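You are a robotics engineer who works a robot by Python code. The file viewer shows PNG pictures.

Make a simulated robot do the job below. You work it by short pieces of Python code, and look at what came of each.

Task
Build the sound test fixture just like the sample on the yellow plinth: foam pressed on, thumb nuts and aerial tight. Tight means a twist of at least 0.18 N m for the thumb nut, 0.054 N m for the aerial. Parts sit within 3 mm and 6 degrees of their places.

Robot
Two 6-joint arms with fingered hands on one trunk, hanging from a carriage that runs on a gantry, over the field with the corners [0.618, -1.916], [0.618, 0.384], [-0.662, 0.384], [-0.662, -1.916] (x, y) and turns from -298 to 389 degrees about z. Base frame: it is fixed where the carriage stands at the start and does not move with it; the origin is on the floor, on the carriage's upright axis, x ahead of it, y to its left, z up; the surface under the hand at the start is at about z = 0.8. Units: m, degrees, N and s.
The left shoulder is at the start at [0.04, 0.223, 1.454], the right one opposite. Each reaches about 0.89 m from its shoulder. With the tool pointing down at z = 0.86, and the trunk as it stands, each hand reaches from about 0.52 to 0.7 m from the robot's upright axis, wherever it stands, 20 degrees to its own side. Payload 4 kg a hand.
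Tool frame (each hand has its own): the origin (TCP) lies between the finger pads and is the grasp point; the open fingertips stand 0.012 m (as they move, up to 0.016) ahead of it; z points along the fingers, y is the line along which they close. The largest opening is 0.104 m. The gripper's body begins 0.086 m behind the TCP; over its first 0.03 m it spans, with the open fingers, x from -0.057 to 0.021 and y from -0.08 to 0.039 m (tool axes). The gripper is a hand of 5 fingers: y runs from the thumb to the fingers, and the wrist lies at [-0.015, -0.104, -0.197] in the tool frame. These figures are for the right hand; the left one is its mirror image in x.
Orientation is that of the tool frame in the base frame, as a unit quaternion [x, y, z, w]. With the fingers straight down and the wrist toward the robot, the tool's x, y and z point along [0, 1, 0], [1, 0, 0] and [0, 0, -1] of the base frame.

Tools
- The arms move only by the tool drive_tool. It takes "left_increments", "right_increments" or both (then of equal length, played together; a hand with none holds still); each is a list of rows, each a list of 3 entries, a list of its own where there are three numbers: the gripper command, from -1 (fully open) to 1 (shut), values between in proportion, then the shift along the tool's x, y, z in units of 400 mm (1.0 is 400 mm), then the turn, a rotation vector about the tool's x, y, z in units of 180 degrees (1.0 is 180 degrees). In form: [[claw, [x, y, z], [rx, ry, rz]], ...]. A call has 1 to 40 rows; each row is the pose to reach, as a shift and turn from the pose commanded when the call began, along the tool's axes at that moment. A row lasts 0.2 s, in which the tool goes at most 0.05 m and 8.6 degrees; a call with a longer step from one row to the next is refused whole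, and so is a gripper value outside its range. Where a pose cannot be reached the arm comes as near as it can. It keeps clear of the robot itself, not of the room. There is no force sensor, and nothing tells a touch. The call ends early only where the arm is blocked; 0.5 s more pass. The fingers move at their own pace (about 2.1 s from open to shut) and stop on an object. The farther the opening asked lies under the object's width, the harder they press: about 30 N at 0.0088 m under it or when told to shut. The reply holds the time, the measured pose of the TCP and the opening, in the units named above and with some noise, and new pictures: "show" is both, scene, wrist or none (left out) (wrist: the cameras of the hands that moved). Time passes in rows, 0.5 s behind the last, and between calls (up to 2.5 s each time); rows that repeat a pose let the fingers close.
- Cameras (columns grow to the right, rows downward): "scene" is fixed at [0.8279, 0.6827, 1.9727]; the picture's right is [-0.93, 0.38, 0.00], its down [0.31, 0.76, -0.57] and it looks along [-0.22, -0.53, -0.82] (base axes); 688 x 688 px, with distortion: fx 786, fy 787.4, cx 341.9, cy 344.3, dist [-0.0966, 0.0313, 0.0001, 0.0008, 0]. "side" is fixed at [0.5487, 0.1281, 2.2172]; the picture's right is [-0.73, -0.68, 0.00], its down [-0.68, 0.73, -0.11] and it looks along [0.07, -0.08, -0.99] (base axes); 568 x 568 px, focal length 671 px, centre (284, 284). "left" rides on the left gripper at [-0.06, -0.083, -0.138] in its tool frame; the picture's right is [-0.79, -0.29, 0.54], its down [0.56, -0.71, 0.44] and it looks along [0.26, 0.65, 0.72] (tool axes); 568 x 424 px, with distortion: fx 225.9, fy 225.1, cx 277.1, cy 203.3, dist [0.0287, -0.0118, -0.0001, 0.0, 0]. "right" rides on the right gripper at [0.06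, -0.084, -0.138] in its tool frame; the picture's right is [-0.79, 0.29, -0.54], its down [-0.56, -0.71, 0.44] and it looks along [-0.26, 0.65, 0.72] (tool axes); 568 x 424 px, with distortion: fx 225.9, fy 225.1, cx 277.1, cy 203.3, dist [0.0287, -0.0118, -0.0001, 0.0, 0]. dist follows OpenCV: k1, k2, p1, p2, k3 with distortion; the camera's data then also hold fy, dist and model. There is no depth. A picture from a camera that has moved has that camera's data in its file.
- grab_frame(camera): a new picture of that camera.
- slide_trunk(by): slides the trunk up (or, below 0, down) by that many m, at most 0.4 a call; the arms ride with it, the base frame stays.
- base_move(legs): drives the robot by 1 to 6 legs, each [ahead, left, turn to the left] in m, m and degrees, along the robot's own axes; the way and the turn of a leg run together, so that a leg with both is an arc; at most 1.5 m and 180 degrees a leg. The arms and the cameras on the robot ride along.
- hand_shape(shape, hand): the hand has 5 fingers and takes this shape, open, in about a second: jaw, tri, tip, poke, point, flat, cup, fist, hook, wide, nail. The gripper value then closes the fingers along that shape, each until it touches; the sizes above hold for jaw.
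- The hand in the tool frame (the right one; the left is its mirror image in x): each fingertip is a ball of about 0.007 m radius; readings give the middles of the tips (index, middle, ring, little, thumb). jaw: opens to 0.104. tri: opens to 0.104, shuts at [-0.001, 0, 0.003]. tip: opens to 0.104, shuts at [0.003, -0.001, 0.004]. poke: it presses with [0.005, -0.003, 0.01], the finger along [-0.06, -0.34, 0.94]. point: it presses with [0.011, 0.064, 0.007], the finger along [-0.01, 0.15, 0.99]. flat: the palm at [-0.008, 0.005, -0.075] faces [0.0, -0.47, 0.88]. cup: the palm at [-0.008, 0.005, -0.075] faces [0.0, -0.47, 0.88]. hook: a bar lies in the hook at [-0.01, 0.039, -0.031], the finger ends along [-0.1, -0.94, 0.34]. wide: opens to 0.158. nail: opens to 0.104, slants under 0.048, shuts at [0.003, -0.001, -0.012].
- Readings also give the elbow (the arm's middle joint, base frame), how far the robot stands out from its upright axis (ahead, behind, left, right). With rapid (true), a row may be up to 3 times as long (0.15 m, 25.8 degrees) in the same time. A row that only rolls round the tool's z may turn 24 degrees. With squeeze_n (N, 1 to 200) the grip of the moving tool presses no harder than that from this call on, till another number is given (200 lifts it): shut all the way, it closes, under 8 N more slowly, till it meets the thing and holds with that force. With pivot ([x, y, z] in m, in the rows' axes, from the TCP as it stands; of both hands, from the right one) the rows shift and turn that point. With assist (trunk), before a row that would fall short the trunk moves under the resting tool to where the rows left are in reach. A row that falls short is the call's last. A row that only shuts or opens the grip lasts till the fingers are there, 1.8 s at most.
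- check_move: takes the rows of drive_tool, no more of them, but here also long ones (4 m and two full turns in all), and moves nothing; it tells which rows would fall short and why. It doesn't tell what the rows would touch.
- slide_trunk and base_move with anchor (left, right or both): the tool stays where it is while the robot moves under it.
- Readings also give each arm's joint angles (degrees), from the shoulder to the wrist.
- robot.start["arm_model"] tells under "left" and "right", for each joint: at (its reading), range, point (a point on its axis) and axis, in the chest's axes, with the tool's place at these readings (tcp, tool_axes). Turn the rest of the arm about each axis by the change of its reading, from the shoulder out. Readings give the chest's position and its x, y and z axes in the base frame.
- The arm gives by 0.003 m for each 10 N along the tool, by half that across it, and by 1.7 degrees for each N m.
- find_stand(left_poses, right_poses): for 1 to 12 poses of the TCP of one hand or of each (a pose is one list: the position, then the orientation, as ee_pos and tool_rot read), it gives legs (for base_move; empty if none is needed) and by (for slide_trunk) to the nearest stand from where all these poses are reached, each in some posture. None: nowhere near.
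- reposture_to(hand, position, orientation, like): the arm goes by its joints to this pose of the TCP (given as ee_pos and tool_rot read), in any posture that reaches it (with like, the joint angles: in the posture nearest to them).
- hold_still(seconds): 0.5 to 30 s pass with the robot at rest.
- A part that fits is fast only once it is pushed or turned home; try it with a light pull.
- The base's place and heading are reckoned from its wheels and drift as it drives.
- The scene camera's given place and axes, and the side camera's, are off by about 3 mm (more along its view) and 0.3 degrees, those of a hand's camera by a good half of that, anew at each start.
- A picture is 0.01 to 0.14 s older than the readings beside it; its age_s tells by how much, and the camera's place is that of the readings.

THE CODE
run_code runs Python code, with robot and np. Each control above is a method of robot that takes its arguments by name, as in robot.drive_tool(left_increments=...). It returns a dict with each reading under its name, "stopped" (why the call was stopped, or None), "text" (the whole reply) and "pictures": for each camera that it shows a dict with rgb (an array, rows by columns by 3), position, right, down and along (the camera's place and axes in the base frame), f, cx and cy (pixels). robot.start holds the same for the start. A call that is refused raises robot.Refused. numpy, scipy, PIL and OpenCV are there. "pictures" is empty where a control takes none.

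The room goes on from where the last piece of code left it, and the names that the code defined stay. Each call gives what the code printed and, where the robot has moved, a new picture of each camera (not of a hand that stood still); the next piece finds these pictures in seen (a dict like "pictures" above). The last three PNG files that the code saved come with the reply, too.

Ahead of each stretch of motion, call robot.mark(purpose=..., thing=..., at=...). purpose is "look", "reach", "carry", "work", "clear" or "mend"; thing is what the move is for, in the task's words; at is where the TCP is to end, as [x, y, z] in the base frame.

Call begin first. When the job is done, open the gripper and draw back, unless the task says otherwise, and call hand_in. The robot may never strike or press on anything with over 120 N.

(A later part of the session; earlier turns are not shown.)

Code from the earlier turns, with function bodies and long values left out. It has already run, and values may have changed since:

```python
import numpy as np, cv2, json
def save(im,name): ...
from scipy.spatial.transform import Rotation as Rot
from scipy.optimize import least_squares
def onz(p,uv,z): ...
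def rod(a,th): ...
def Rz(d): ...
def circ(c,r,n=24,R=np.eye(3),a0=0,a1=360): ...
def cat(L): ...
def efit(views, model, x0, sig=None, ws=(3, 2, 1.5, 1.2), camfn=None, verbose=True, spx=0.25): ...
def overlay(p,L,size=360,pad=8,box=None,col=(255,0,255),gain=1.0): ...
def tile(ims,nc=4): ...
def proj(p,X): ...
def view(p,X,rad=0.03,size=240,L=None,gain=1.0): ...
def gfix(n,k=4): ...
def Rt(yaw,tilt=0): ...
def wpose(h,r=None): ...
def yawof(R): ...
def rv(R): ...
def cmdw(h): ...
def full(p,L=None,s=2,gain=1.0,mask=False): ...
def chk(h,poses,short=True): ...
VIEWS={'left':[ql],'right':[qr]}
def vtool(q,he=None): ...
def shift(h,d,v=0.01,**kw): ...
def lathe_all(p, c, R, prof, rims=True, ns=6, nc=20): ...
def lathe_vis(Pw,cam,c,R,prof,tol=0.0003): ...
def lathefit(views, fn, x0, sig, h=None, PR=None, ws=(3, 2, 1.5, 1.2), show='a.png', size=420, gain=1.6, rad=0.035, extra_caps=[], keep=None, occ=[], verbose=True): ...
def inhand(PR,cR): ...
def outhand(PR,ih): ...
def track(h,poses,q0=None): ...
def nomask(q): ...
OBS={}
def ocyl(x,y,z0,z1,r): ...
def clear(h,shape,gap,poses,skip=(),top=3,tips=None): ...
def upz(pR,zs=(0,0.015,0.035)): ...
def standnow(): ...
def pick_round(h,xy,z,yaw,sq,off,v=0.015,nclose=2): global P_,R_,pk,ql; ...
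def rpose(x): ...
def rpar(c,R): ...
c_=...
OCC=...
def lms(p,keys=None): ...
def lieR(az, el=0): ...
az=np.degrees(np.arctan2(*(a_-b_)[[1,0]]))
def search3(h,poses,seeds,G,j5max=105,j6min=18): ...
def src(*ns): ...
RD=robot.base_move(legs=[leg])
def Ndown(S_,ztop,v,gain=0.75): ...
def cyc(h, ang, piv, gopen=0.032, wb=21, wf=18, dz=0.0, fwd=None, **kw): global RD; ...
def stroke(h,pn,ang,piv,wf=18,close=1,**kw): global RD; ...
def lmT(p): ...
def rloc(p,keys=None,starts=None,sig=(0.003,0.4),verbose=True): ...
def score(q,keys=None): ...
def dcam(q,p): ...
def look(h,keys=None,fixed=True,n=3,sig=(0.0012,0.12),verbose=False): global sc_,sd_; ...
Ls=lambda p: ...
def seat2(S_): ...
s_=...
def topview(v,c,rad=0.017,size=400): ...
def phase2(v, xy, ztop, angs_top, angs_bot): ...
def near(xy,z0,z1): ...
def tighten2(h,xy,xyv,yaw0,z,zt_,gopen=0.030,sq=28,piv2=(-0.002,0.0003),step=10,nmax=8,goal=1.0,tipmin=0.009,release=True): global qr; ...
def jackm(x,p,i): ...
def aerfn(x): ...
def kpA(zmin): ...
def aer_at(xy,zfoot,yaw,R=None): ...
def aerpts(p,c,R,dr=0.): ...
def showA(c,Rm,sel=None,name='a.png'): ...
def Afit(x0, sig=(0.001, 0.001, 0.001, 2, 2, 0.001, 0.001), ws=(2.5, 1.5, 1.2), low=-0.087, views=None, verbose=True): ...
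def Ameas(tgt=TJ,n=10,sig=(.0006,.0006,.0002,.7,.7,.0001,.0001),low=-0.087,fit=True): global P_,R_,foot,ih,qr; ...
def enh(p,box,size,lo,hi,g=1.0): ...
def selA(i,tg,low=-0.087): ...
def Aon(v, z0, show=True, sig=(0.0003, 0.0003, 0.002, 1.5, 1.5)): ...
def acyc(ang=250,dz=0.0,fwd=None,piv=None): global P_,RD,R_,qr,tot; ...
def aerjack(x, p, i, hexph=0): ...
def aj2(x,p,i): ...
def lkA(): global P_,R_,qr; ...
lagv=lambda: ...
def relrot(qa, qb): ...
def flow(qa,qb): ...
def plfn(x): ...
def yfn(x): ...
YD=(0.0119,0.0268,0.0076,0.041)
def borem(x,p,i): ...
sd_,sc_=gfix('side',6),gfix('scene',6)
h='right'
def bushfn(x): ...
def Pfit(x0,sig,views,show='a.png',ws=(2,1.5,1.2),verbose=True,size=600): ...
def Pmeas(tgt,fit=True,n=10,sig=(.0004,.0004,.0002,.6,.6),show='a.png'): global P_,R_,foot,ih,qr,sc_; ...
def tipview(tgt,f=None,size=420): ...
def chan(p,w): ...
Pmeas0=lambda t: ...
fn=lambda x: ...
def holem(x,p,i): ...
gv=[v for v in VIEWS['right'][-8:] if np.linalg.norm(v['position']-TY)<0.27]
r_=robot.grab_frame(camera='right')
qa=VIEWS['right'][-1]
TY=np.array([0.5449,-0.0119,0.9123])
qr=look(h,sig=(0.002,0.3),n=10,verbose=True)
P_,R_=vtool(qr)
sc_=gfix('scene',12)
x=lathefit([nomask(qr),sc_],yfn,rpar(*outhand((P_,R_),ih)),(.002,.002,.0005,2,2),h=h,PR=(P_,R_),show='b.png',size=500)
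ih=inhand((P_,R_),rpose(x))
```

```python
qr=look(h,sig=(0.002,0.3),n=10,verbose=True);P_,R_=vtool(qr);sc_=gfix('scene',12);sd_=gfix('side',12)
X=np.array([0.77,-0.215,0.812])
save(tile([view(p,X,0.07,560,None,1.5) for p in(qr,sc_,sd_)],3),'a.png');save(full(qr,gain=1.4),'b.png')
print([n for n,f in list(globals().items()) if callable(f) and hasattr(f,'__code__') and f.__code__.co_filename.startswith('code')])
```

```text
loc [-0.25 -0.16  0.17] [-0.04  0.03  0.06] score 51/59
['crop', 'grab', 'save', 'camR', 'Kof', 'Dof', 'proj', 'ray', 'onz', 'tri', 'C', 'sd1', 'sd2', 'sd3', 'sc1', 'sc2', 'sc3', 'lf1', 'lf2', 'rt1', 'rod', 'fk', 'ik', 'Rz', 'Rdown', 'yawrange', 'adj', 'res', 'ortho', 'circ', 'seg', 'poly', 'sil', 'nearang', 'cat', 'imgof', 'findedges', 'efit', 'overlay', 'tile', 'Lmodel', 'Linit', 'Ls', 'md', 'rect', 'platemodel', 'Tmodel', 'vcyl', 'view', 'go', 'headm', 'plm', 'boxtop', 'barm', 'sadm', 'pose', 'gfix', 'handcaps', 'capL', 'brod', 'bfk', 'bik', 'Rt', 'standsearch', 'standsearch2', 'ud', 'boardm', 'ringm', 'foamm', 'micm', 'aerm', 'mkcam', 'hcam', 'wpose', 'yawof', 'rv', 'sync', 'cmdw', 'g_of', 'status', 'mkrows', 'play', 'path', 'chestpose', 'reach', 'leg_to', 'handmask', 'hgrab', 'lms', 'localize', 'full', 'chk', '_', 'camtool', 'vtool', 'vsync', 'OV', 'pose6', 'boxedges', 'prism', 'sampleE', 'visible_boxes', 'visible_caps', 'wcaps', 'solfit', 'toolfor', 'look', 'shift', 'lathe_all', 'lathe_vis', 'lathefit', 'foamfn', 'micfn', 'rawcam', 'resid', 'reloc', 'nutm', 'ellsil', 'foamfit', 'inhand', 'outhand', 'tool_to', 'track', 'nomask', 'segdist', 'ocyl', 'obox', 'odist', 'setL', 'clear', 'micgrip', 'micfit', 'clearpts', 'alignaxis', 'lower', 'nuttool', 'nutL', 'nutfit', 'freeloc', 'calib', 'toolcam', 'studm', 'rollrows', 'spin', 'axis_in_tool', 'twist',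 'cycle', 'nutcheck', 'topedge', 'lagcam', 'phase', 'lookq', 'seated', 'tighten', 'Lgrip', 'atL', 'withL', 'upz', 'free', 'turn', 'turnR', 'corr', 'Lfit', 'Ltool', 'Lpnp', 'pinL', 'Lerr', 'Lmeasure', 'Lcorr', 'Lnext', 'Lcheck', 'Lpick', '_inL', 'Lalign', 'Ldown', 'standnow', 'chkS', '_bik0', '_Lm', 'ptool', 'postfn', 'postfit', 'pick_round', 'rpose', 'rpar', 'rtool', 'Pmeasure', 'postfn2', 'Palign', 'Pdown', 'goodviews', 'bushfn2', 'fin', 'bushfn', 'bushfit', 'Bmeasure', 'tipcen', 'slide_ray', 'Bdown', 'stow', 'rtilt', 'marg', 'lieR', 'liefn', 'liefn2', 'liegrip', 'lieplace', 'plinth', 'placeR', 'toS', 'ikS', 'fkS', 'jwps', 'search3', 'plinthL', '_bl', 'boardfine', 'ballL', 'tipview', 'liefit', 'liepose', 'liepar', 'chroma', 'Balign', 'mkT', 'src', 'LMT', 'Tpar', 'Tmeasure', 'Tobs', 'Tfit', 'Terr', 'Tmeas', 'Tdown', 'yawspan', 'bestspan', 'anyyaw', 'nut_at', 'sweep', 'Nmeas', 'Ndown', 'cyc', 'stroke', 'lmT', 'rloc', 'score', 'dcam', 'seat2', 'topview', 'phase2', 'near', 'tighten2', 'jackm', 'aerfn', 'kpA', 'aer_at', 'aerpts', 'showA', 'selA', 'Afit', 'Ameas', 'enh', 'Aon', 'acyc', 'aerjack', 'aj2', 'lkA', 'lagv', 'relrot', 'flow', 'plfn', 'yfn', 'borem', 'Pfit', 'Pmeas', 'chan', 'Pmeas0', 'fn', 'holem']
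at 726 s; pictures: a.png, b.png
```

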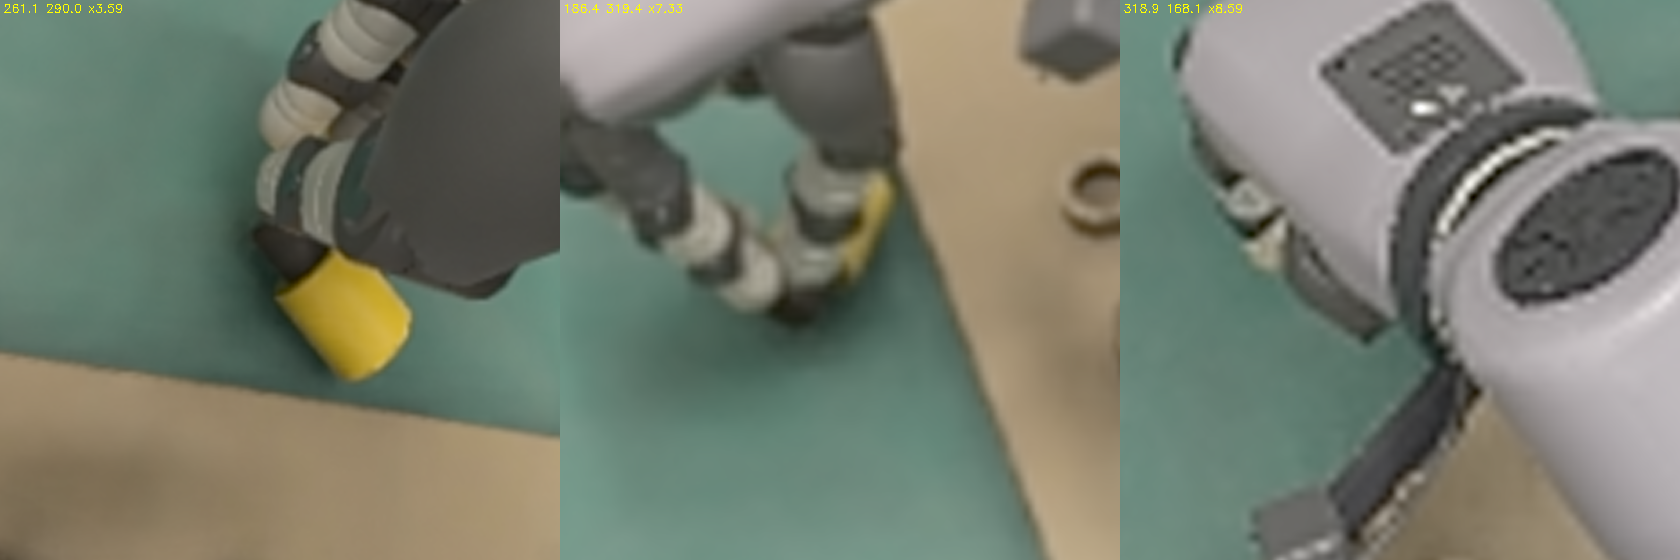

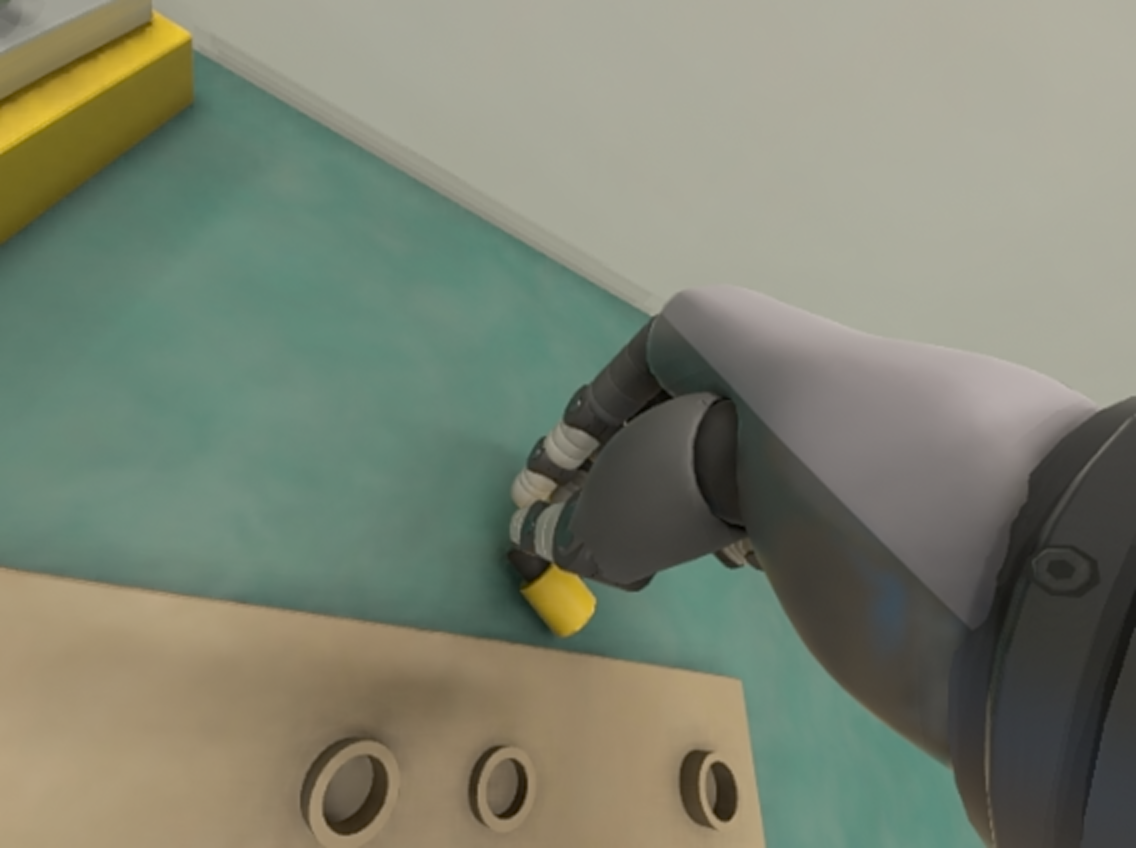

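```python
def ylie(x):
    # x: head centre xyz, az, el (axis from shank to top), then rh,hh,rs,Lt
    R=lieR(x[3],x[4]);rh,hh,rs,Lt=x[5:9] if len(x)>5 else YD
    return np.array(x[:3])+R[:,2]*0.0134,R,[(-Lt,-hh,rs,rs),(-hh,0,rh,rh)],[(0,rh),(-hh,rh),(-Lt,rs)]
a=onz(qr,[[283,303]],0.8124) if False else None
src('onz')
c_=onz(qr,np.array([[280.5,300.5]]),0.8124);s_=onz(qr,np.array([[264,281.]]),0.8124);print(c_,s_)
c_=np.ravel(c_);s_=np.ravel(s_);az=np.degrees(np.arctan2(*(c_-s_)[[1,0]]));print(az)
xl=lathefit([nomask(qr),sc_],ylie,np.r_[c_[:2],0.8124,az,0,YD],(.003,.003,.0002,10,.3,.0002,.001,.0005,.001),h=h,PR=(P_,R_),ws=(4,3,2,1.5,1.2),show='a.png',size=700,rad=0.035)
save(tile([overlay(qr,[],700,box=(274,292,32),gain=2.2),overlay(VIEWS['right'][-5],[],700,box=(250,266,32),gain=2.2)],2),'b.png')
```

```text
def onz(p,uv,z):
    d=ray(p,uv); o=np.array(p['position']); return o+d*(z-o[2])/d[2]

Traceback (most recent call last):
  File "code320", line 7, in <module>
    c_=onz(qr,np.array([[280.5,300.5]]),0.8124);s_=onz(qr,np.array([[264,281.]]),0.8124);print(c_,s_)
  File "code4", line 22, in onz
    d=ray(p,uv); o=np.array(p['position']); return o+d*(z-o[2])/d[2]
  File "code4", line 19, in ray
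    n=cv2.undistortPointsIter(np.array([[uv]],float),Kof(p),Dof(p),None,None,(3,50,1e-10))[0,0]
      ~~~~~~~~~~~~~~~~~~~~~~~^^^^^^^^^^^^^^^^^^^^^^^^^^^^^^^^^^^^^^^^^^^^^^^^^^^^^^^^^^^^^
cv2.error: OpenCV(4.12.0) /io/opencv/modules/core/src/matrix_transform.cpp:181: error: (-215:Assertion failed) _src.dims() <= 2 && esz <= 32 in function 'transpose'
at 726 s; pictures: none, as the robot has not moved
```

```python
c_=onz(qr,[280.5,300.5],0.8124);s_=onz(qr,[264,281.],0.8124);print(c_,s_)
az=np.degrees(np.arctan2(*(c_-s_)[[1,0]]));print(az)
xl=lathefit([nomask(qr),sc_],ylie,np.r_[c_[:2],0.8124,az,0,YD],(.003,.003,.0002,10,.3,.0002,.001,.0005,.001),h=h,PR=(P_,R_),ws=(4,3,2,1.5,1.2),show='a.png',size=700,rad=0.035)
save(overlay(qr,[],800,box=(274,292,32),gain=2.2),'b.png')
```

```text
[ 0.7646 -0.236   0.8124] [ 0.7782 -0.2168  0.8124]
-125.4402554658448
fit [   0.7615   -0.2417    0.8124 -128.5646   -0.0453    0.0119    0.028     0.007     0.039 ] sd [0.0003 0.0003 0.0002 1.2657 0.2995 0.0002 0.0006 0.0003 0.0005] ['9/33 0.11', '28/36 0.34']
at 726 s; pictures: a.png, b.png
```

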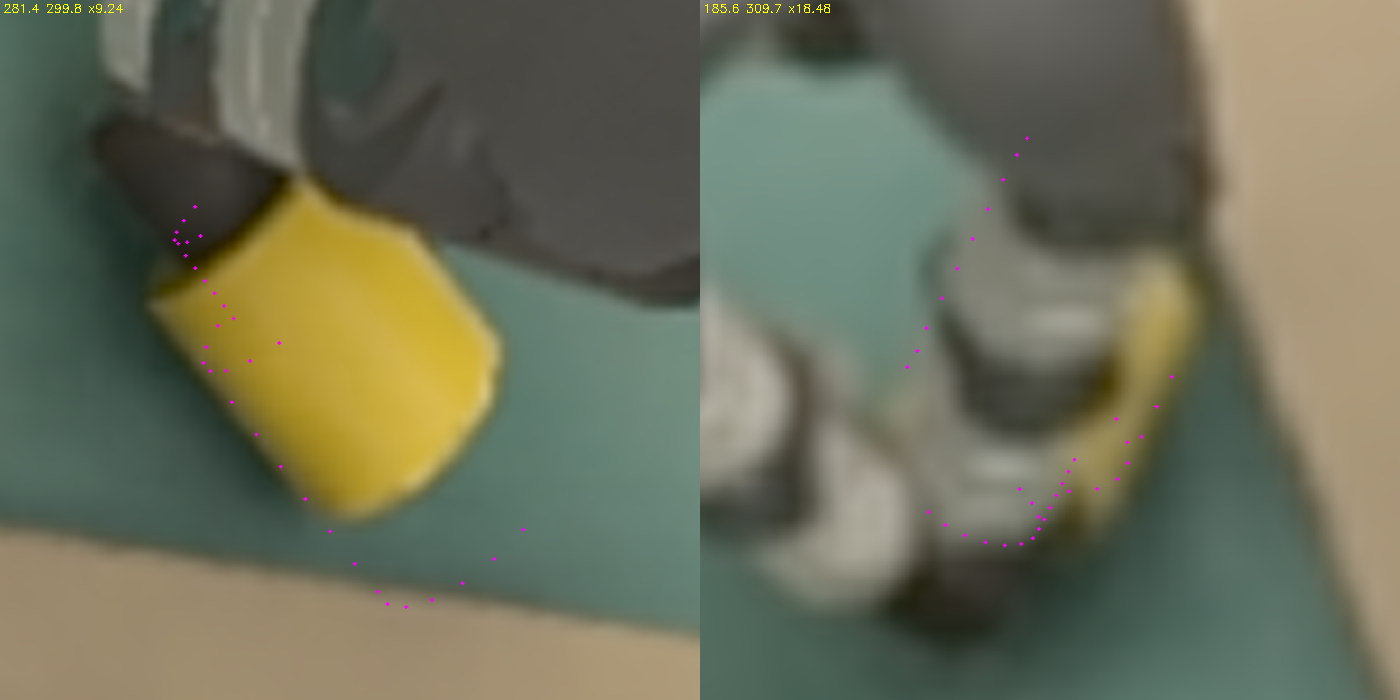

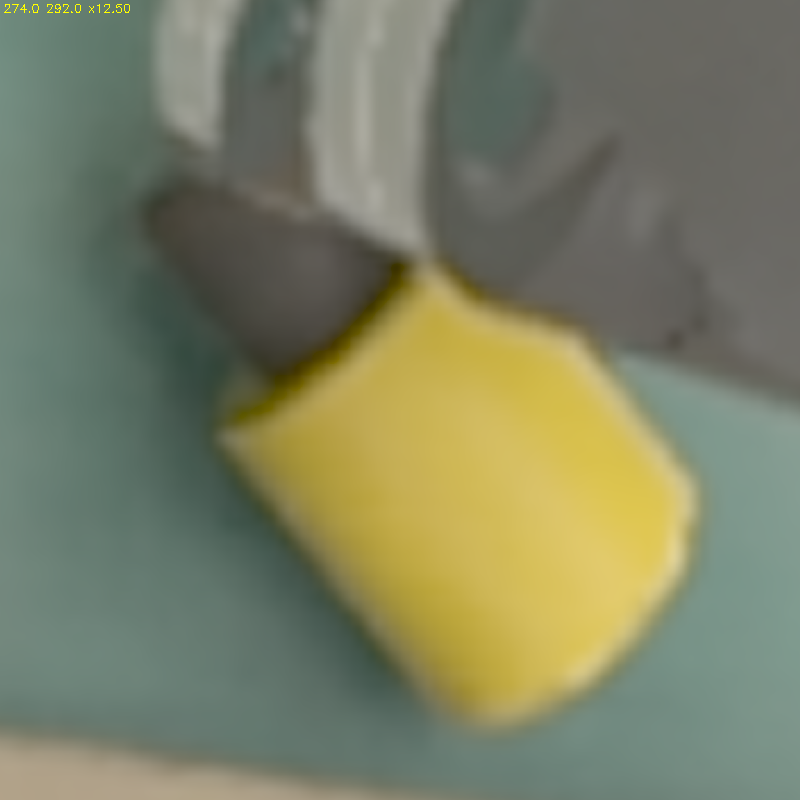

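```python
f=qr['f32'];yel=((f[...,0]+f[...,1])/2-f[...,2]).astype(np.float32)
S_=4;sub=cv2.resize(yel[270:330,250:310],None,fx=S_,fy=S_,interpolation=cv2.INTER_CUBIC)
cs,_=cv2.findContours((sub>60).astype(np.uint8),cv2.RETR_EXTERNAL,cv2.CHAIN_APPROX_NONE);cc=max(cs,key=len)[:,0,:].astype(float);cc=(cc+.5)/S_-.5+[250,270]
keepc=~((cc[:,1]<289)&(cc[:,0]>275)&(cc[:,0]<289));cc=cc[keepc][::3]
def hullpts(x,p):
    R=lieR(x[3],x[4]);rh,hh=x[5],x[6];c=np.array(x[:3])
    Pp=np.vstack([circ(c+R[:,2]*hh/2,rh,48,R)[0],circ(c-R[:,2]*hh/2,rh,48,R)[0],circ(c+R[:,2]*(hh/2+0.002),rh-0.002,48,R)[0]])
    return cv2.convexHull(proj(p,Pp).astype(np.float32))
def rs_(z):
    x=np.r_[z[0]*1e-3,z[1]*1e-3,0.8124,z[2],0,0.0119,z[3]*1e-3];H=hullpts(x,qr)
    return np.r_[[cv2.pointPolygonTest(H,(float(u),float(v)),True) for u,v in cc],(z[3]-26.8)/1.0]
s=least_squares(rs_,[c_[0]*1e3,c_[1]*1e3,az,26.8],diff_step=None,x_scale=1,loss='soft_l1',f_scale=0.5,jac=lambda z:np.array([(rs_(z+d*0.1)-rs_(z-d*0.1))/0.2 for d in np.eye(4)]).T);print(s.x,np.abs(s.fun).mean(),s.fun[:-1].mean())
xl=np.r_[s.x[0]*1e-3,s.x[1]*1e-3,0.8124,s.x[2],0,0.0119,s.x[3]*1e-3,0.0076,0.041]
def ymd(p,x,fn_=ylie):
    c,R,prof,rims=fn_(x);Pw,Tw=lathe_all(p,c,R,prof,rims);v=lathe_vis(Pw,p['position'],c,R,prof);return [(Pw[v],Tw[v])]
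save(tile([view(p,xl[:3],0.04,700,ymd(p,xl),1.8) for p in(qr,sc_)],2),'a.png')
```

```text
[ 767.0672 -236.0997 -131.3024   20.9777] 0.5135700280042385 0.30042866167941273
at 726 s; pictures: a.png
```

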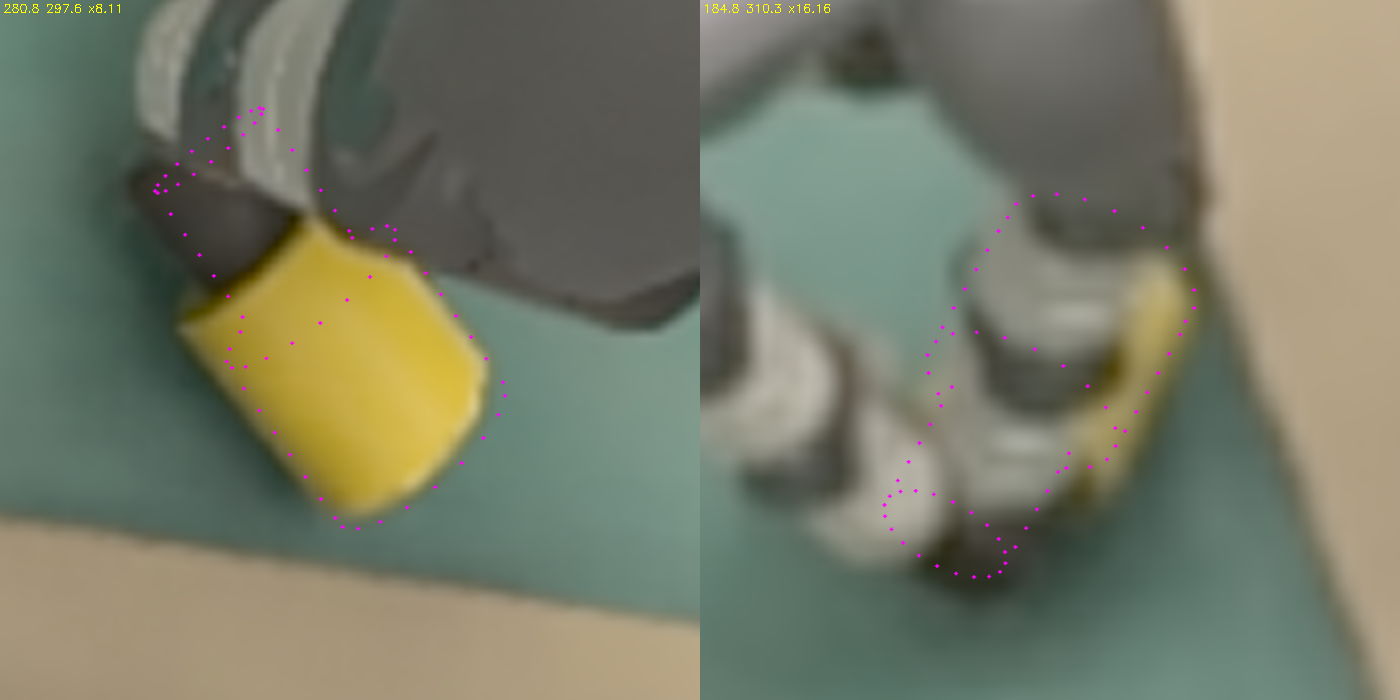

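```python
B=lambda L:np.array(L,float)/12.5+np.array([274-32,292-32])
side=B([(240,462),(300,537),(360,610),(420,682),(600,362),(640,412),(680,462)]);rimb=B([(240,432),(285,407),(330,372),(375,328),(415,285)]);top=B([(490,728),(550,713),(600,685),(650,625),(685,560)]);shk=B([(160,245),(200,300),(250,362)]);ft0=B([(143,213),(165,190)])
def dpoly(Pq,pts):
    from scipy.spatial import cKDTree
    return cKDTree(Pq).query(pts)[0]
def rs2(z,ret=False):
    c=np.r_[z[0]*1e-3,z[1]*1e-3,0.8124];R=lieR(z[2],0);rh=z[3]*1e-3;hh=z[4]*1e-3;rs=z[5]*1e-3;Ls=z[6]*1e-3;a=R[:,2]
    H=hullpts(np.r_[c,z[2],0,rh,hh],qr);sd=lambda H,P:[cv2.pointPolygonTest(H,(float(u),float(v)),True) for u,v in P]
    cb=proj(qr,circ(c-a*hh/2,rh,720,R)[0])
    Hs=cv2.convexHull(proj(qr,np.vstack([circ(c-a*hh/2,rs,48,R)[0],circ(c-a*(hh/2+Ls),rs,48,R)[0]])).astype(np.float32))
    return np.r_[sd(H,side),sd(H,top),dpoly(cb,rimb),sd(Hs,shk),sd(Hs,ft0),(z[3]-11.9)/0.5,(z[4]-26.8)/3,(z[5]-7.6)/1,(z[6]-14.2)/4]
z0=np.r_[c_[0]*1e3,c_[1]*1e3,az,11.9,26.8,7.6,14.2]
s=least_squares(rs2,z0,jac=lambda z:np.array([(rs2(z+d*0.05)-rs2(z-d*0.05))/0.1 for d in np.eye(7)]).T);print(s.x,s.fun.round(2))
z=s.x
def ylie(x):
    R=lieR(x[3],x[4]);rh,hh,rs,Lt=x[5:9] if len(x)>5 else YD
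    return np.array(x[:3])+R[:,2]*hh/2,R,[(-Lt,-hh,rs,rs),(-hh,0,rh,rh),(0,0.002,rh,rh-0.002)],[(0.002,rh-0.002),(-hh,rh),(-Lt,rs)]
xl=np.r_[z[0]*1e-3,z[1]*1e-3,0.8124,z[2],0,z[3]*1e-3,z[4]*1e-3,z[5]*1e-3,(z[4]+z[6])*1e-3]
save(tile([view(p,xl[:3],0.04,700,ymd(p,xl,ylie),1.8) for p in(qr,sc_)],2),'a.png')
```

```text
[ 766.4081 -235.2343 -128.9479   12.1207   22.2798    7.8063   18.6661] [-0.9  -0.2   0.13  0.5  -0.21 -0.34 -0.46  0.23  0.06 -0.37  0.2   0.45  1.58  0.36  1.2   1.06  0.28 -0.02 -0.12  0.08 -0.29  0.    0.44 -1.51  0.21  1.12]
at 726 s; pictures: a.png
```

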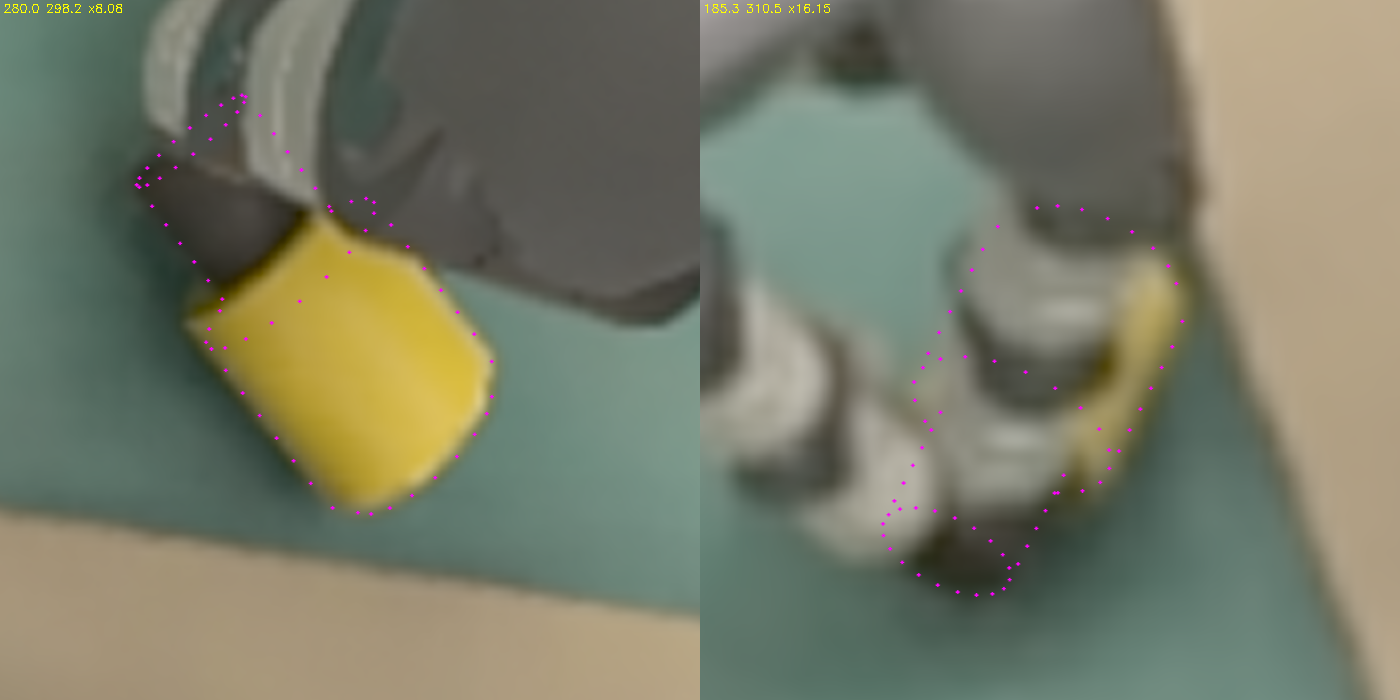

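```python
def rs2(z):
    c=np.r_[z[0]*1e-3,z[1]*1e-3,0.8124];R=lieR(z[2],0);rh=z[3]*1e-3;hh=z[4]*1e-3;rs=z[5]*1e-3;Ls=z[6]*1e-3;a=R[:,2]
    H=hullpts(np.r_[c,z[2],0,rh,hh],qr);sd=lambda H,P:[cv2.pointPolygonTest(H,(float(u),float(v)),True) for u,v in P]
    cb=circ(c-a*hh/2,rh,720,R)[0];cb=cb[((cb-(c-a*hh/2))@(qr['position']-c))>0];cb=proj(qr,cb)
    Hs=cv2.convexHull(proj(qr,np.vstack([circ(c-a*hh/2,rs,48,R)[0],circ(c-a*(hh/2+Ls),rs,48,R)[0]])).astype(np.float32))
    return np.r_[sd(H,side),sd(H,top),dpoly(cb,rimb),sd(Hs,shk),sd(Hs,ft0),(z[3]-11.9)/0.5,(z[4]-26.8)/3,(z[5]-7.6)/1,(z[6]-14.2)/4]
s=least_squares(rs2,np.r_[767.8,-233.5,-129,12,26.8,7.7,14.2],jac=lambda z:np.array([(rs2(z+d*0.05)-rs2(z-d*0.05))/0.1 for d in np.eye(7)]).T);print(s.x,s.fun.round(2))
z=s.x;xl=np.r_[z[0]*1e-3,z[1]*1e-3,0.8124,z[2],0,z[3]*1e-3,z[4]*1e-3,z[5]*1e-3,(z[4]+z[6])*1e-3]
save(tile([view(p,xl[:3],0.04,700,ymd(p,xl,ylie),1.8) for p in(qr,sc_)],2),'a.png')
L=cat(lms(qr,['board']))[0];print(L[(L[:,1]<-0.19)&(L[:,1]>-0.26)&(L[:,0]>0.7)][::2])
print('ring',onz(qr,[355,395],0.826),onz(qr,[251,394],0.821),onz(qr,[175,395],0.828))
print(standnow(),RD['right_joint angles'],wpose('left')[0])
```

```text
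[ 767.9778 -233.2892 -126.5303   12.0758   27.0659    7.1824   14.0651] [-0.04 -0.12 -0.09 -0.01 -0.17 -0.11 -0.05 -0.07  0.03 -0.38  0.1   0.33  0.26  0.13  0.03  0.21  0.2   0.35  0.04 -0.   -0.16  0.16  0.35  0.09 -0.42 -0.03]
[[ 0.745  -0.2548  0.8118]
 [ 0.745  -0.2415  0.8118]
 [ 0.745  -0.2281  0.8118]
 [ 0.745  -0.2148  0.8118]
 [ 0.745  -0.2015  0.8118]]
ring [ 0.7006 -0.3062  0.826 ] [ 0.7004 -0.2107  0.821 ] [ 0.7008 -0.1588  0.828 ]
[ 0.044  -0.1356 71.3553  1.5097] [-19.2, 39.0, 0.0, 53.3, -0.3, -35.8, 99.5] [-0.137   0.3162  1.0317]
at 726 s; pictures: a.png
```

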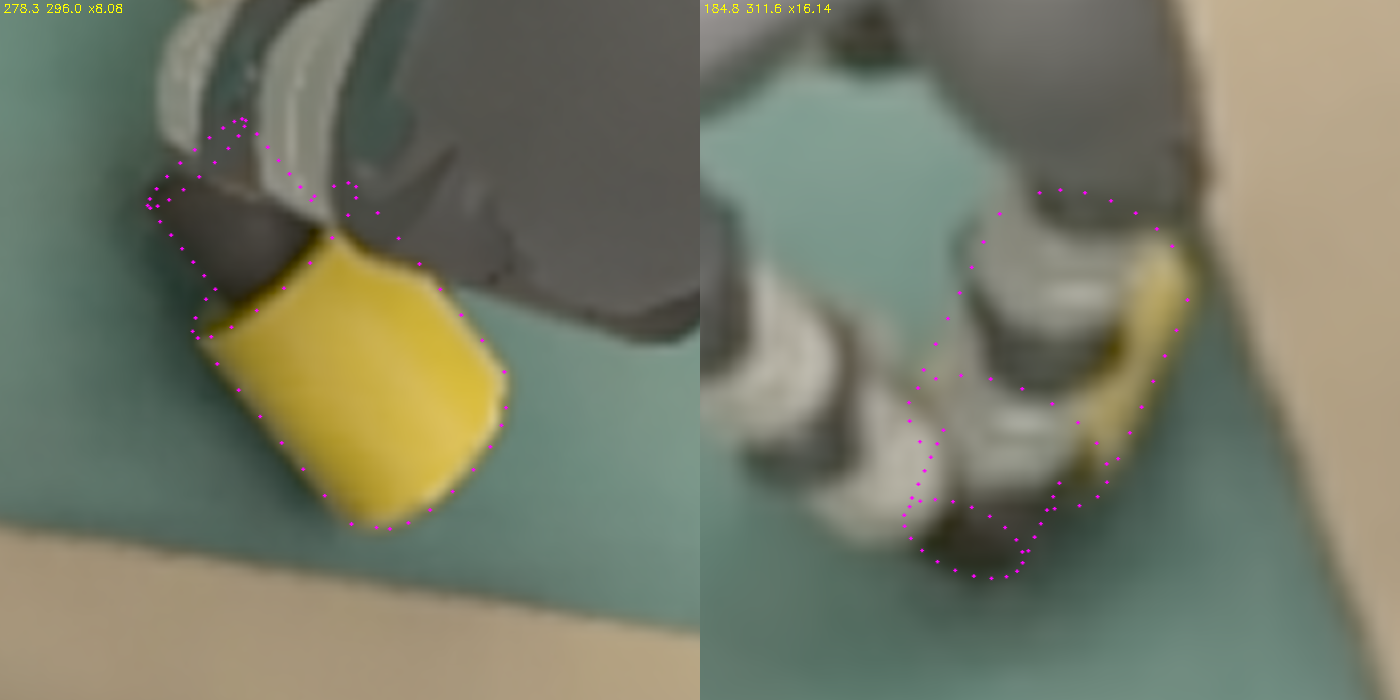

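```python
OBS['h_r3']=ocyl(0.7006,-0.3062,0.81,0.827,0.0135)
CY=xl[:3].copy();AZY=xl[3];GC=np.array([-0.002,0.0,0.0035])
def ypick(th,pitch=0,along=0,dz=0,c=None,az=None,side=0):
    c=CY if c is None else c;az=AZY if az is None else az
    Rb=lieR(az,0);R=rod(Rb[:,2],np.radians(pitch))@Rt(az+90,th)
    p=c+Rb[:,2]*along+[0,0,dz]+Rt(az+90)[:,1]*side-R@GC
    return (p,R),inhand((p,R),(c+Rb[:,2]*0.0135,Rb))
def yplace(ihy,psi,zf=-0.011):
    # piece upright, foot zf above the T's top; psi = azimuth of tool y
    a=ihy[1][:,2];v=np.cross(a,[0,0,-1.]);R1=Rot.from_rotvec(v/np.linalg.norm(v)*np.arctan2(np.linalg.norm(v),-a[2])).as_matrix()
    R=Rt(0)@R1;R=Rz(psi-yawof(R))@R
    return TY+[0,0,zf+0.041]-R@ihy[0],R
for th in(15,20,25,30,35):
    pkY,ihy=ypick(th);Q,m=track(h,[pkY]);print('th',th,m.round(1),Q[0].round(0),clear(h,'tri',0.031,[pkY],top=4),chk(h,[pkY]).split('\n')[0][:150])
pkY,ihy=ypick(28)
for psi in range(-180,180,15):
    pl=yplace(ihy,psi);best=None
    for seed in([-10,10,0,90,0,-60,90],[-10,10,0,90,60,-60,0],[-10,10,0,90,-60,-60,150],[0,10,0,60,60,60,-60],[0,10,0,60,-60,60,60],[-10,10,0,90,100,-60,-60]):
        Q,m=track(h,[pl],q0=seed)
        if best is None or m[0]>best[1]: best=(Q[0],m[0])
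    print(psi,round(best[1],1),best[0].round(0),clear(h,'tri',0.032,upz(pl),top=3))
```

```text
th 15 [6.3] [-16.  33.   0.  38. -18. -25. 138.] [('board', -2.3, 'th0'), ('table', 2.3, 'mid0'), ('h_aer', 19.8, 'th1'), ('h_r3', 31.8, 'lit1')] every row is in reach
th 20 [4.6] [-18.  33.   0.  34. -32. -19. 155.] [('board', -2.4, 'th0'), ('table', 1.7, 'mid0'), ('h_aer', 18.8, 'th1'), ('h_r3', 26.8, 'lit1')] every row is in reach
th 25 [-59.3] [-18.  34.   0.  28. -58. -14. 172.] [('board', -2.5, 'th0'), ('table', 1.1, 'mid0'), ('h_aer', 17.9, 'th1'), ('h_r3', 22.2, 'lit1')] right hand would fall short: row 1 (row 1: joint 6 at its end (1 is at the shoulder); short by 0.005 m and 2.0 degrees; another posture of the arm rea
th 30 [-220.3] [-19.  37.   0.  25. -90. -11. 172.] [('board', -2.6, 'th0'), ('table', 0.5, 'mid0'), ('h_aer', 17.0, 'th1'), ('h_r3', 18.4, 'lit1')] right hand would fall short: row 1 (row 1: joint 6 at its end (1 is at the shoulder); short by 0.015 m and 9.0 degrees; another posture of the arm rea
th 35 [-321.9] [ -20.   40.    0.   24. -108.  -13.  172.] [('board', -2.7, 'th0'), ('table', -0.1, 'mid0'), ('h_r3', 13.2, 'lit0'), ('h_aer', 16.1, 'th1')] right hand would fall short: row 1 (row 1: joint 6 at its end (1 is at the shoulder); short by 0.023 m and 15.0 degrees; another posture of the arm re
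-180 10.2 [-20.  37.   0.  45. -50.  80. -32.] [('T2', 1.4, 'idx0'), ('green', 4.9, 'mid1'), ('bushG', 7.4, 'idx1')]
-165 9.5 [-10.  45.   0.  55. 121. -88. 163.] [('T2', 1.4, 'idx0'), ('green', 8.4, 'mid1'), ('T1', 13.0, 'idx1')]
-150 7.3 [   5.   41.    0.   40.  101. -105.  154.] [('T2', 1.4, 'idx0'), ('green', 15.0, 'mid0'), ('T1', 18.1, 'idx0')]
-135 -17.8 [  15.   37.    0.   33.   83. -115.  145.] [('T2', 1.5, 'idx0'), ('green', 19.2, 'mid0'), ('T1', 22.0, 'idx0')]
-120 -31.0 [  19.   33.    0.   35.   68. -115.  137.] [('T2', 2.2, 'idx0'), ('green', 22.9, 'mid0'), ('T1', 26.8, 'idx0')]
-105 -47.2 [  25.   28.    0.   30.   46. -115.  121.] [('T2', 2.8, 'idx0'), ('green', 27.8, 'mid0'), ('T1', 31.3, 'mid0')]
-90 -50.0 [  32.   23.    0.   19.   23. -115.  105.] [('T2', 2.7, 'idx0'), ('aer', 26.9, 'th2'), ('green', 33.3, 'mid0')]
-75 -41.4 [  32.   19.    0.   21.   10. -115.   97.] [('T2', 2.0, 'idx0'), ('aer', 18.5, 'th2'), ('T1', 30.6, 'th0')]
-60 -27.9 [  30.   15.    0.   24.   -3. -115.   89.] [('T2', 1.4, 'idx0'), ('aer', 18.3, 'th2'), ('T1', 25.3, 'th0')]
-45 -17.6 [  32.   12.    0.   19.  -16. -114.   83.] [('T2', 1.4, 'idx0'), ('T1', 20.7, 'th0'), ('red', 20.9, 'th0')]
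-30 -2.2 [  28.   18.    0.   35.  151.  115. -118.] [('T2', 1.9, 'idx0'), ('red', 16.7, 'th1'), ('T1', 17.3, 'th0')]
-15 5.4 [  19.    5.    0.   36.  -41. -107.   67.] [('T2', 2.3, 'idx0'), ('red', 7.6, 'th1'), ('bushR', 14.2, 'th1')]
0 11.5 [  11.    2.    0.   48.  -53. -101.   58.] [('red', 0.9, 'th1'), ('T2', 2.2, 'idx0'), ('bushR', 9.9, 'th1')]
15 15.0 [  -0.    8.    0.   81.  122.  100. -148.] [('red', -3.0, 'th1'), ('T2', 1.7, 'idx0'), ('green', 8.8, 'th1')]
30 16.1 [  -9.    6.    0.   90.  118.   88. -154.] [('red', -1.2, 'th1'), ('green', 0.7, 'th1'), ('T2', 1.4, 'idx0')]
45 13.8 [ -17.    6.    0.   97.  116.   74. -158.] [('green', -4.1, 'th1'), ('T2', 1.5, 'idx0'), ('red', 3.9, 'th2')]
60 12.5 [-23.   3.   0.  79. -83. -54.  45.] [('green', -3.7, 'th1'), ('T2', 2.3, 'idx0'), ('bushG', 9.6, 'th1')]
75 17.9 [-30.   8.   0.  82. -91. -41.  50.] [('green', 1.0, 'th1'), ('T2', 2.9, 'idx0'), ('red', 7.5, 'idx2')]
90 25.8 [ -35.   16.    0.   83. -103.  -31.   64.] [('red', -2.4, 'idx2'), ('T2', 2.8, 'idx0'), ('green', 8.5, 'th2')]
105 19.5 [ -39.   26.    0.   83. -124.  -24.   87.] [('red', -7.5, 'idx1'), ('T2', 2.1, 'idx0'), ('bushR', 5.4, 'idx1')]
120 13.4 [ -40.   36.    0.   84. -151.  -23.  115.] [('red', -8.7, 'idx1'), ('T2', 1.4, 'idx0'), ('green', 1.5, 'idx2')]
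135 24.3 [-40.  25.   0.  82. -10.  29. -45.] [('green', -6.6, 'idx2'), ('T2', 1.4, 'idx0'), ('red', 1.6, 'idx1')]
150 23.1 [-36.  31.   0.  71. -24.  45. -34.] [('green', -10.0, 'idx1'), ('T2', 1.4, 'idx0'), ('bushG', 2.6, 'idx1')]
165 17.1 [-30.  35.   0.  59. -36.  62. -31.] [('green', -4.9, 'idx1'), ('T2', 1.4, 'idx0'), ('bushG', 2.8, 'idx1')]
at 726 s; pictures: scene, side
```

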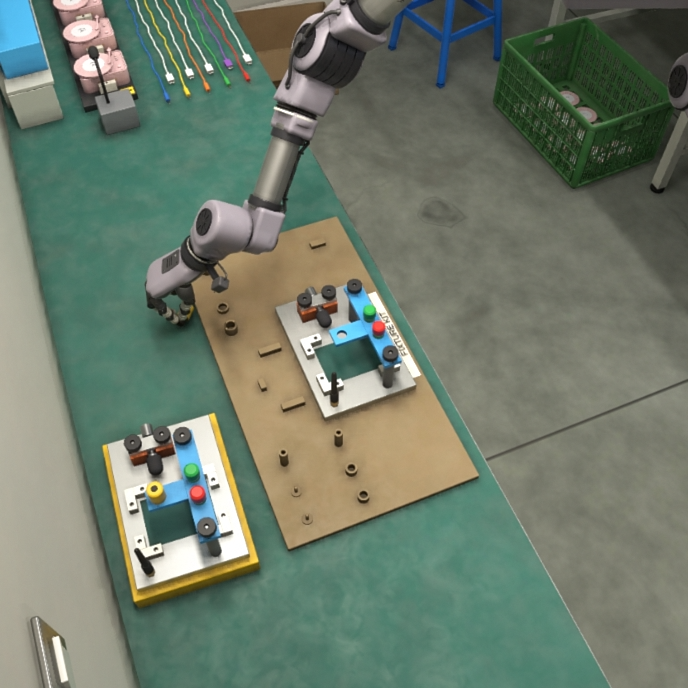

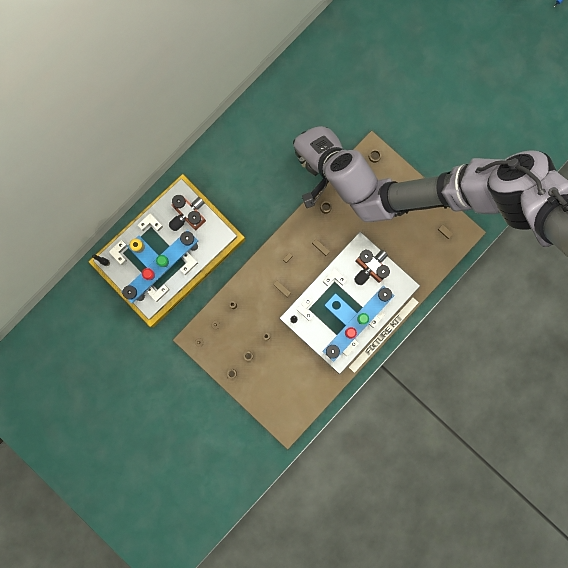

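```python
import itertools,time
S0=standnow()
def evalG(G,th,psi):
    pkY,ihy=ypick(th);pl=yplace(ihy,psi)
    poses=[pkY,(pkY[0]+[0,0,0.05],pkY[1]),pl,(pl[0]+[0,0,0.05],pl[1])]
    seeds=[np.array(a,float) for a in([-18,33,0,45,-25,-30,140],[-18,33,0,45,-25,-30,140],[15,8,0,50,-45,-100,65],[15,8,0,50,-45,-100,65])]
    return search3(h,poses,seeds,G)
t0=time.time()
G=np.array([[S0[0],S0[1],S0[2],z_] for z_ in np.arange(1.25,1.56,0.04)])
for th,psi in((25,-15),(25,-25),(20,-20)):
    M,Qs=evalG(G,th,psi);print(th,psi);print(np.c_[G[:,3],M.round(1),Qs[0].round(0)[:,[0,1,3,4,5,6]],Qs[2].round(0)[:,[0,1,3,4,5,6]]])
G=np.array(list(itertools.product(S0[0]+np.arange(-0.05,0.21,0.05),S0[1]+np.arange(-0.15,0.26,0.05),S0[2]+np.arange(-40,21,10),np.arange(1.27,1.52,0.06))))
for th,psi in((25,-20),(28,-25)):
    M,Qs=evalG(G,th,psi);m=M.min(1);cost=np.linalg.norm(G[:,:2]-S0[:2],axis=1)+np.abs(G[:,2]-S0[2])*0.003+np.abs(G[:,3]-S0[3])*0.5
    print(th,psi,time.time()-t0)
    for i in np.argsort(-(np.minimum(m,14)-cost*20))[:6]: print(G[i].round(3),M[i].round(1),Qs[0,i].round(0),Qs[2,i].round(0))
```

```text
25 -15
[[   1.25 -261.6  -337.1  -130.6  -143.9   -65.     78.    108.    -15.    -49.    172.     16.     10.     87.    -65.   -115.     18.  ]
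 [   1.29 -229.2  -248.3  -115.2  -133.8   -66.     79.    103.    -16.    -52.    172.     14.      9.     82.    -60.   -115.     27.  ]
 [   1.33 -115.7  -276.7   -95.8  -119.5   -66.     75.     91.    -13.    -45.    172.     13.      8.     77.    -55.   -115.     35.  ]
 [   1.37    1.4  -235.9   -72.6  -101.1   -55.     54.     81.    -13.    -39.    171.     12.      7.     70.    -51.   -115.     42.  ]
 [   1.41    9.6    -9.3   -45.6   -78.8   -44.     45.     71.    -17.    -35.    162.     13.      6.     62.    -48.   -115.     49.  ]
 [   1.45   11.4     8.2   -13.9   -52.7   -34.     39.     59.    -24.    -29.    161.     15.      6.     52.    -45.   -115.     56.  ]
 [   1.49    3.4    11.6     4.4   -22.3   -24.     35.     41.    -39.    -20.    169.     19.      5.     38.    -43.   -111.     63.  ]
 [   1.53 -256.8     7.1    -8.      2.5   -11.     38.     14.   -105.     -7.    172.     31.      4.      9.    -41.    -98.     76.  ]]
25 -25
[[   1.25 -261.6  -337.1  -175.   -187.8   -65.     78.    108.    -15.    -49.    172.     21.     12.     80.    -60.   -115.     24.  ]
 [   1.29 -229.2  -248.3  -158.7  -178.2   -66.     79.    103.    -16.    -52.    172.     19.     11.     76.    -54.   -115.     33.  ]
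 [   1.33 -115.7  -276.7  -137.   -163.3   -66.     75.     91.    -13.    -45.    172.     17.     10.     71.    -48.   -115.     41.  ]
 [   1.37    1.4  -235.9  -110.   -143.    -55.     54.     81.    -13.    -39.    171.     17.      9.     65.    -43.   -115.     49.  ]
 [   1.41    9.6    -9.3   -77.4  -117.2   -44.     45.     71.    -17.    -35.    162.     18.      9.     56.    -40.   -115.     56.  ]
 [   1.45   11.4     8.2   -38.1   -86.1   -34.     39.     59.    -24.    -29.    161.     20.      8.     45.    -36.   -115.     63.  ]
 [   1.49    3.4    11.6     1.6   -48.7   -24.     35.     41.    -39.    -20.    169.     26.      7.     28.    -34.   -112.     70.  ]
 [   1.53 -256.8     7.1   -14.9    -0.5   -11.     38.     14.   -105.     -7.    172.     28.      6.     19.    -32.   -107.     75.  ]]
20 -20
[[   1.25 -262.2  -392.5  -151.1  -162.6   -66.     81.    114.     11.    -43.    172.     19.     11.     79.    -65.   -115.     18.  ]
 [   1.29 -217.2  -316.4  -136.5  -154.    -66.     80.    104.     -6.    -45.    172.     17.     10.     75.    -59.   -115.     27.  ]
 [   1.33 -132.1  -261.5  -117.   -140.6   -66.     76.     94.     -5.    -46.    172.     16.      9.     69.    -54.   -115.     36.  ]
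 [   1.37   10.3  -200.    -92.6  -122.4   -54.     56.     83.     -5.    -43.    162.     17.      8.     62.    -49.   -115.     44.  ]
 [   1.41   20.1     6.3   -62.6   -99.2   -43.     46.     74.     -8.    -39.    152.     18.      7.     53.    -45.   -115.     51.  ]
 [   1.45   18.3    18.3   -24.9   -70.7   -33.     40.     62.    -14.    -34.    148.     21.      7.     40.    -42.   -115.     59.  ]
 [   1.49   10.3    19.9    -3.1   -35.3   -24.     35.     46.    -22.    -25.    149.     29.      6.     19.    -39.   -109.     69.  ]
 [   1.53  -74.5    12.6   -23.6     0.7    -9.     34.     14.    -69.     -9.    172.     27.      5.     19.    -37.   -107.     71.  ]]
25 -20 3.1662731170654297
[ 0.044  0.014 41.355  1.45 ] [ 8.4 19.   6.9  5.9] [ -1.  32.   0.  44. -12. -16. 106.] [  18.   -8.    0.   47.  -68. -104.   49.]
[-0.006  0.114 31.355  1.33 ] [15.1 21.1  9.3  9.3] [  9.  41.   0.  55.  23. -32.  66.] [  17.   -5.    0.   71.  -74. -102.   23.]
[-0.006 -0.036 51.355  1.45 ] [ 4.  15.6  5.9  3.2] [  0.  36.   0.  33. -16. -12. 118.] [  25.    0.    0.   37.  -56. -106.   54.]
[ 0.044 -0.036 41.355  1.45 ] [11.2 20.1  3.9  3.4] [  1.  29.   0.  47. -17. -22. 107.] [  26.  -11.    0.   33.  -67. -105.   56.]
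[-0.006  0.014 41.355  1.39 ] [13.6 20.9  8.4  5.1] [  1.  38.   0.  52.   5. -26.  91.] [  22.   -4.    0.   53.  -68. -107.   39.]
[-0.006  0.064 41.355  1.39 ] [11.5 19.1  9.4  5.9] [ -0.  41.   0.  48.  14. -21.  85.] [  15.   -0.    0.   62.  -66. -106.   35.]
28 -25 5.926390886306763
[-0.006  0.064 31.355  1.39 ] [ 7.2 16.1  6.9  6.4] [ 18.  32.   0.  39.  16. -21.  65.] [  25.   -8.    0.   49.  -70. -103.   41.]
[ 0.044 -0.036 41.355  1.45 ] [ 9.2 19.7  4.2  2.8] [  0.  29.   0.  46. -21. -17. 114.] [  28.  -10.    0.   33.  -62. -107.   59.]
[ 0.044  0.014 41.355  1.45 ] [ 3.3 15.5  7.9  3.8] [ -2.  32.   0.  42. -18. -11. 114.] [  19.   -7.    0.   47.  -63. -107.   52.]
[-0.006  0.114 31.355  1.33 ] [15.2 21.2  9.5  6.8] [  8.  42.   0.  55.  25. -29.  67.] [  19.   -4.    0.   70.  -71. -105.   26.]
[-0.006  0.064 31.355  1.33 ] [17.4 23.1  6.3  5.7] [  9.  38.   0.  60.  16. -33.  74.] [  24.   -9.    0.   62.  -73. -107.   30.]
[ 0.044  0.114 31.355  1.39 ] [12.6 19.8  6.1  5.6] [  1.  38.   0.  54.  18. -21.  73.] [  11.   -7.    0.   69.  -72. -103.   34.]
at 726 s; pictures: none, as the robot has not moved
```

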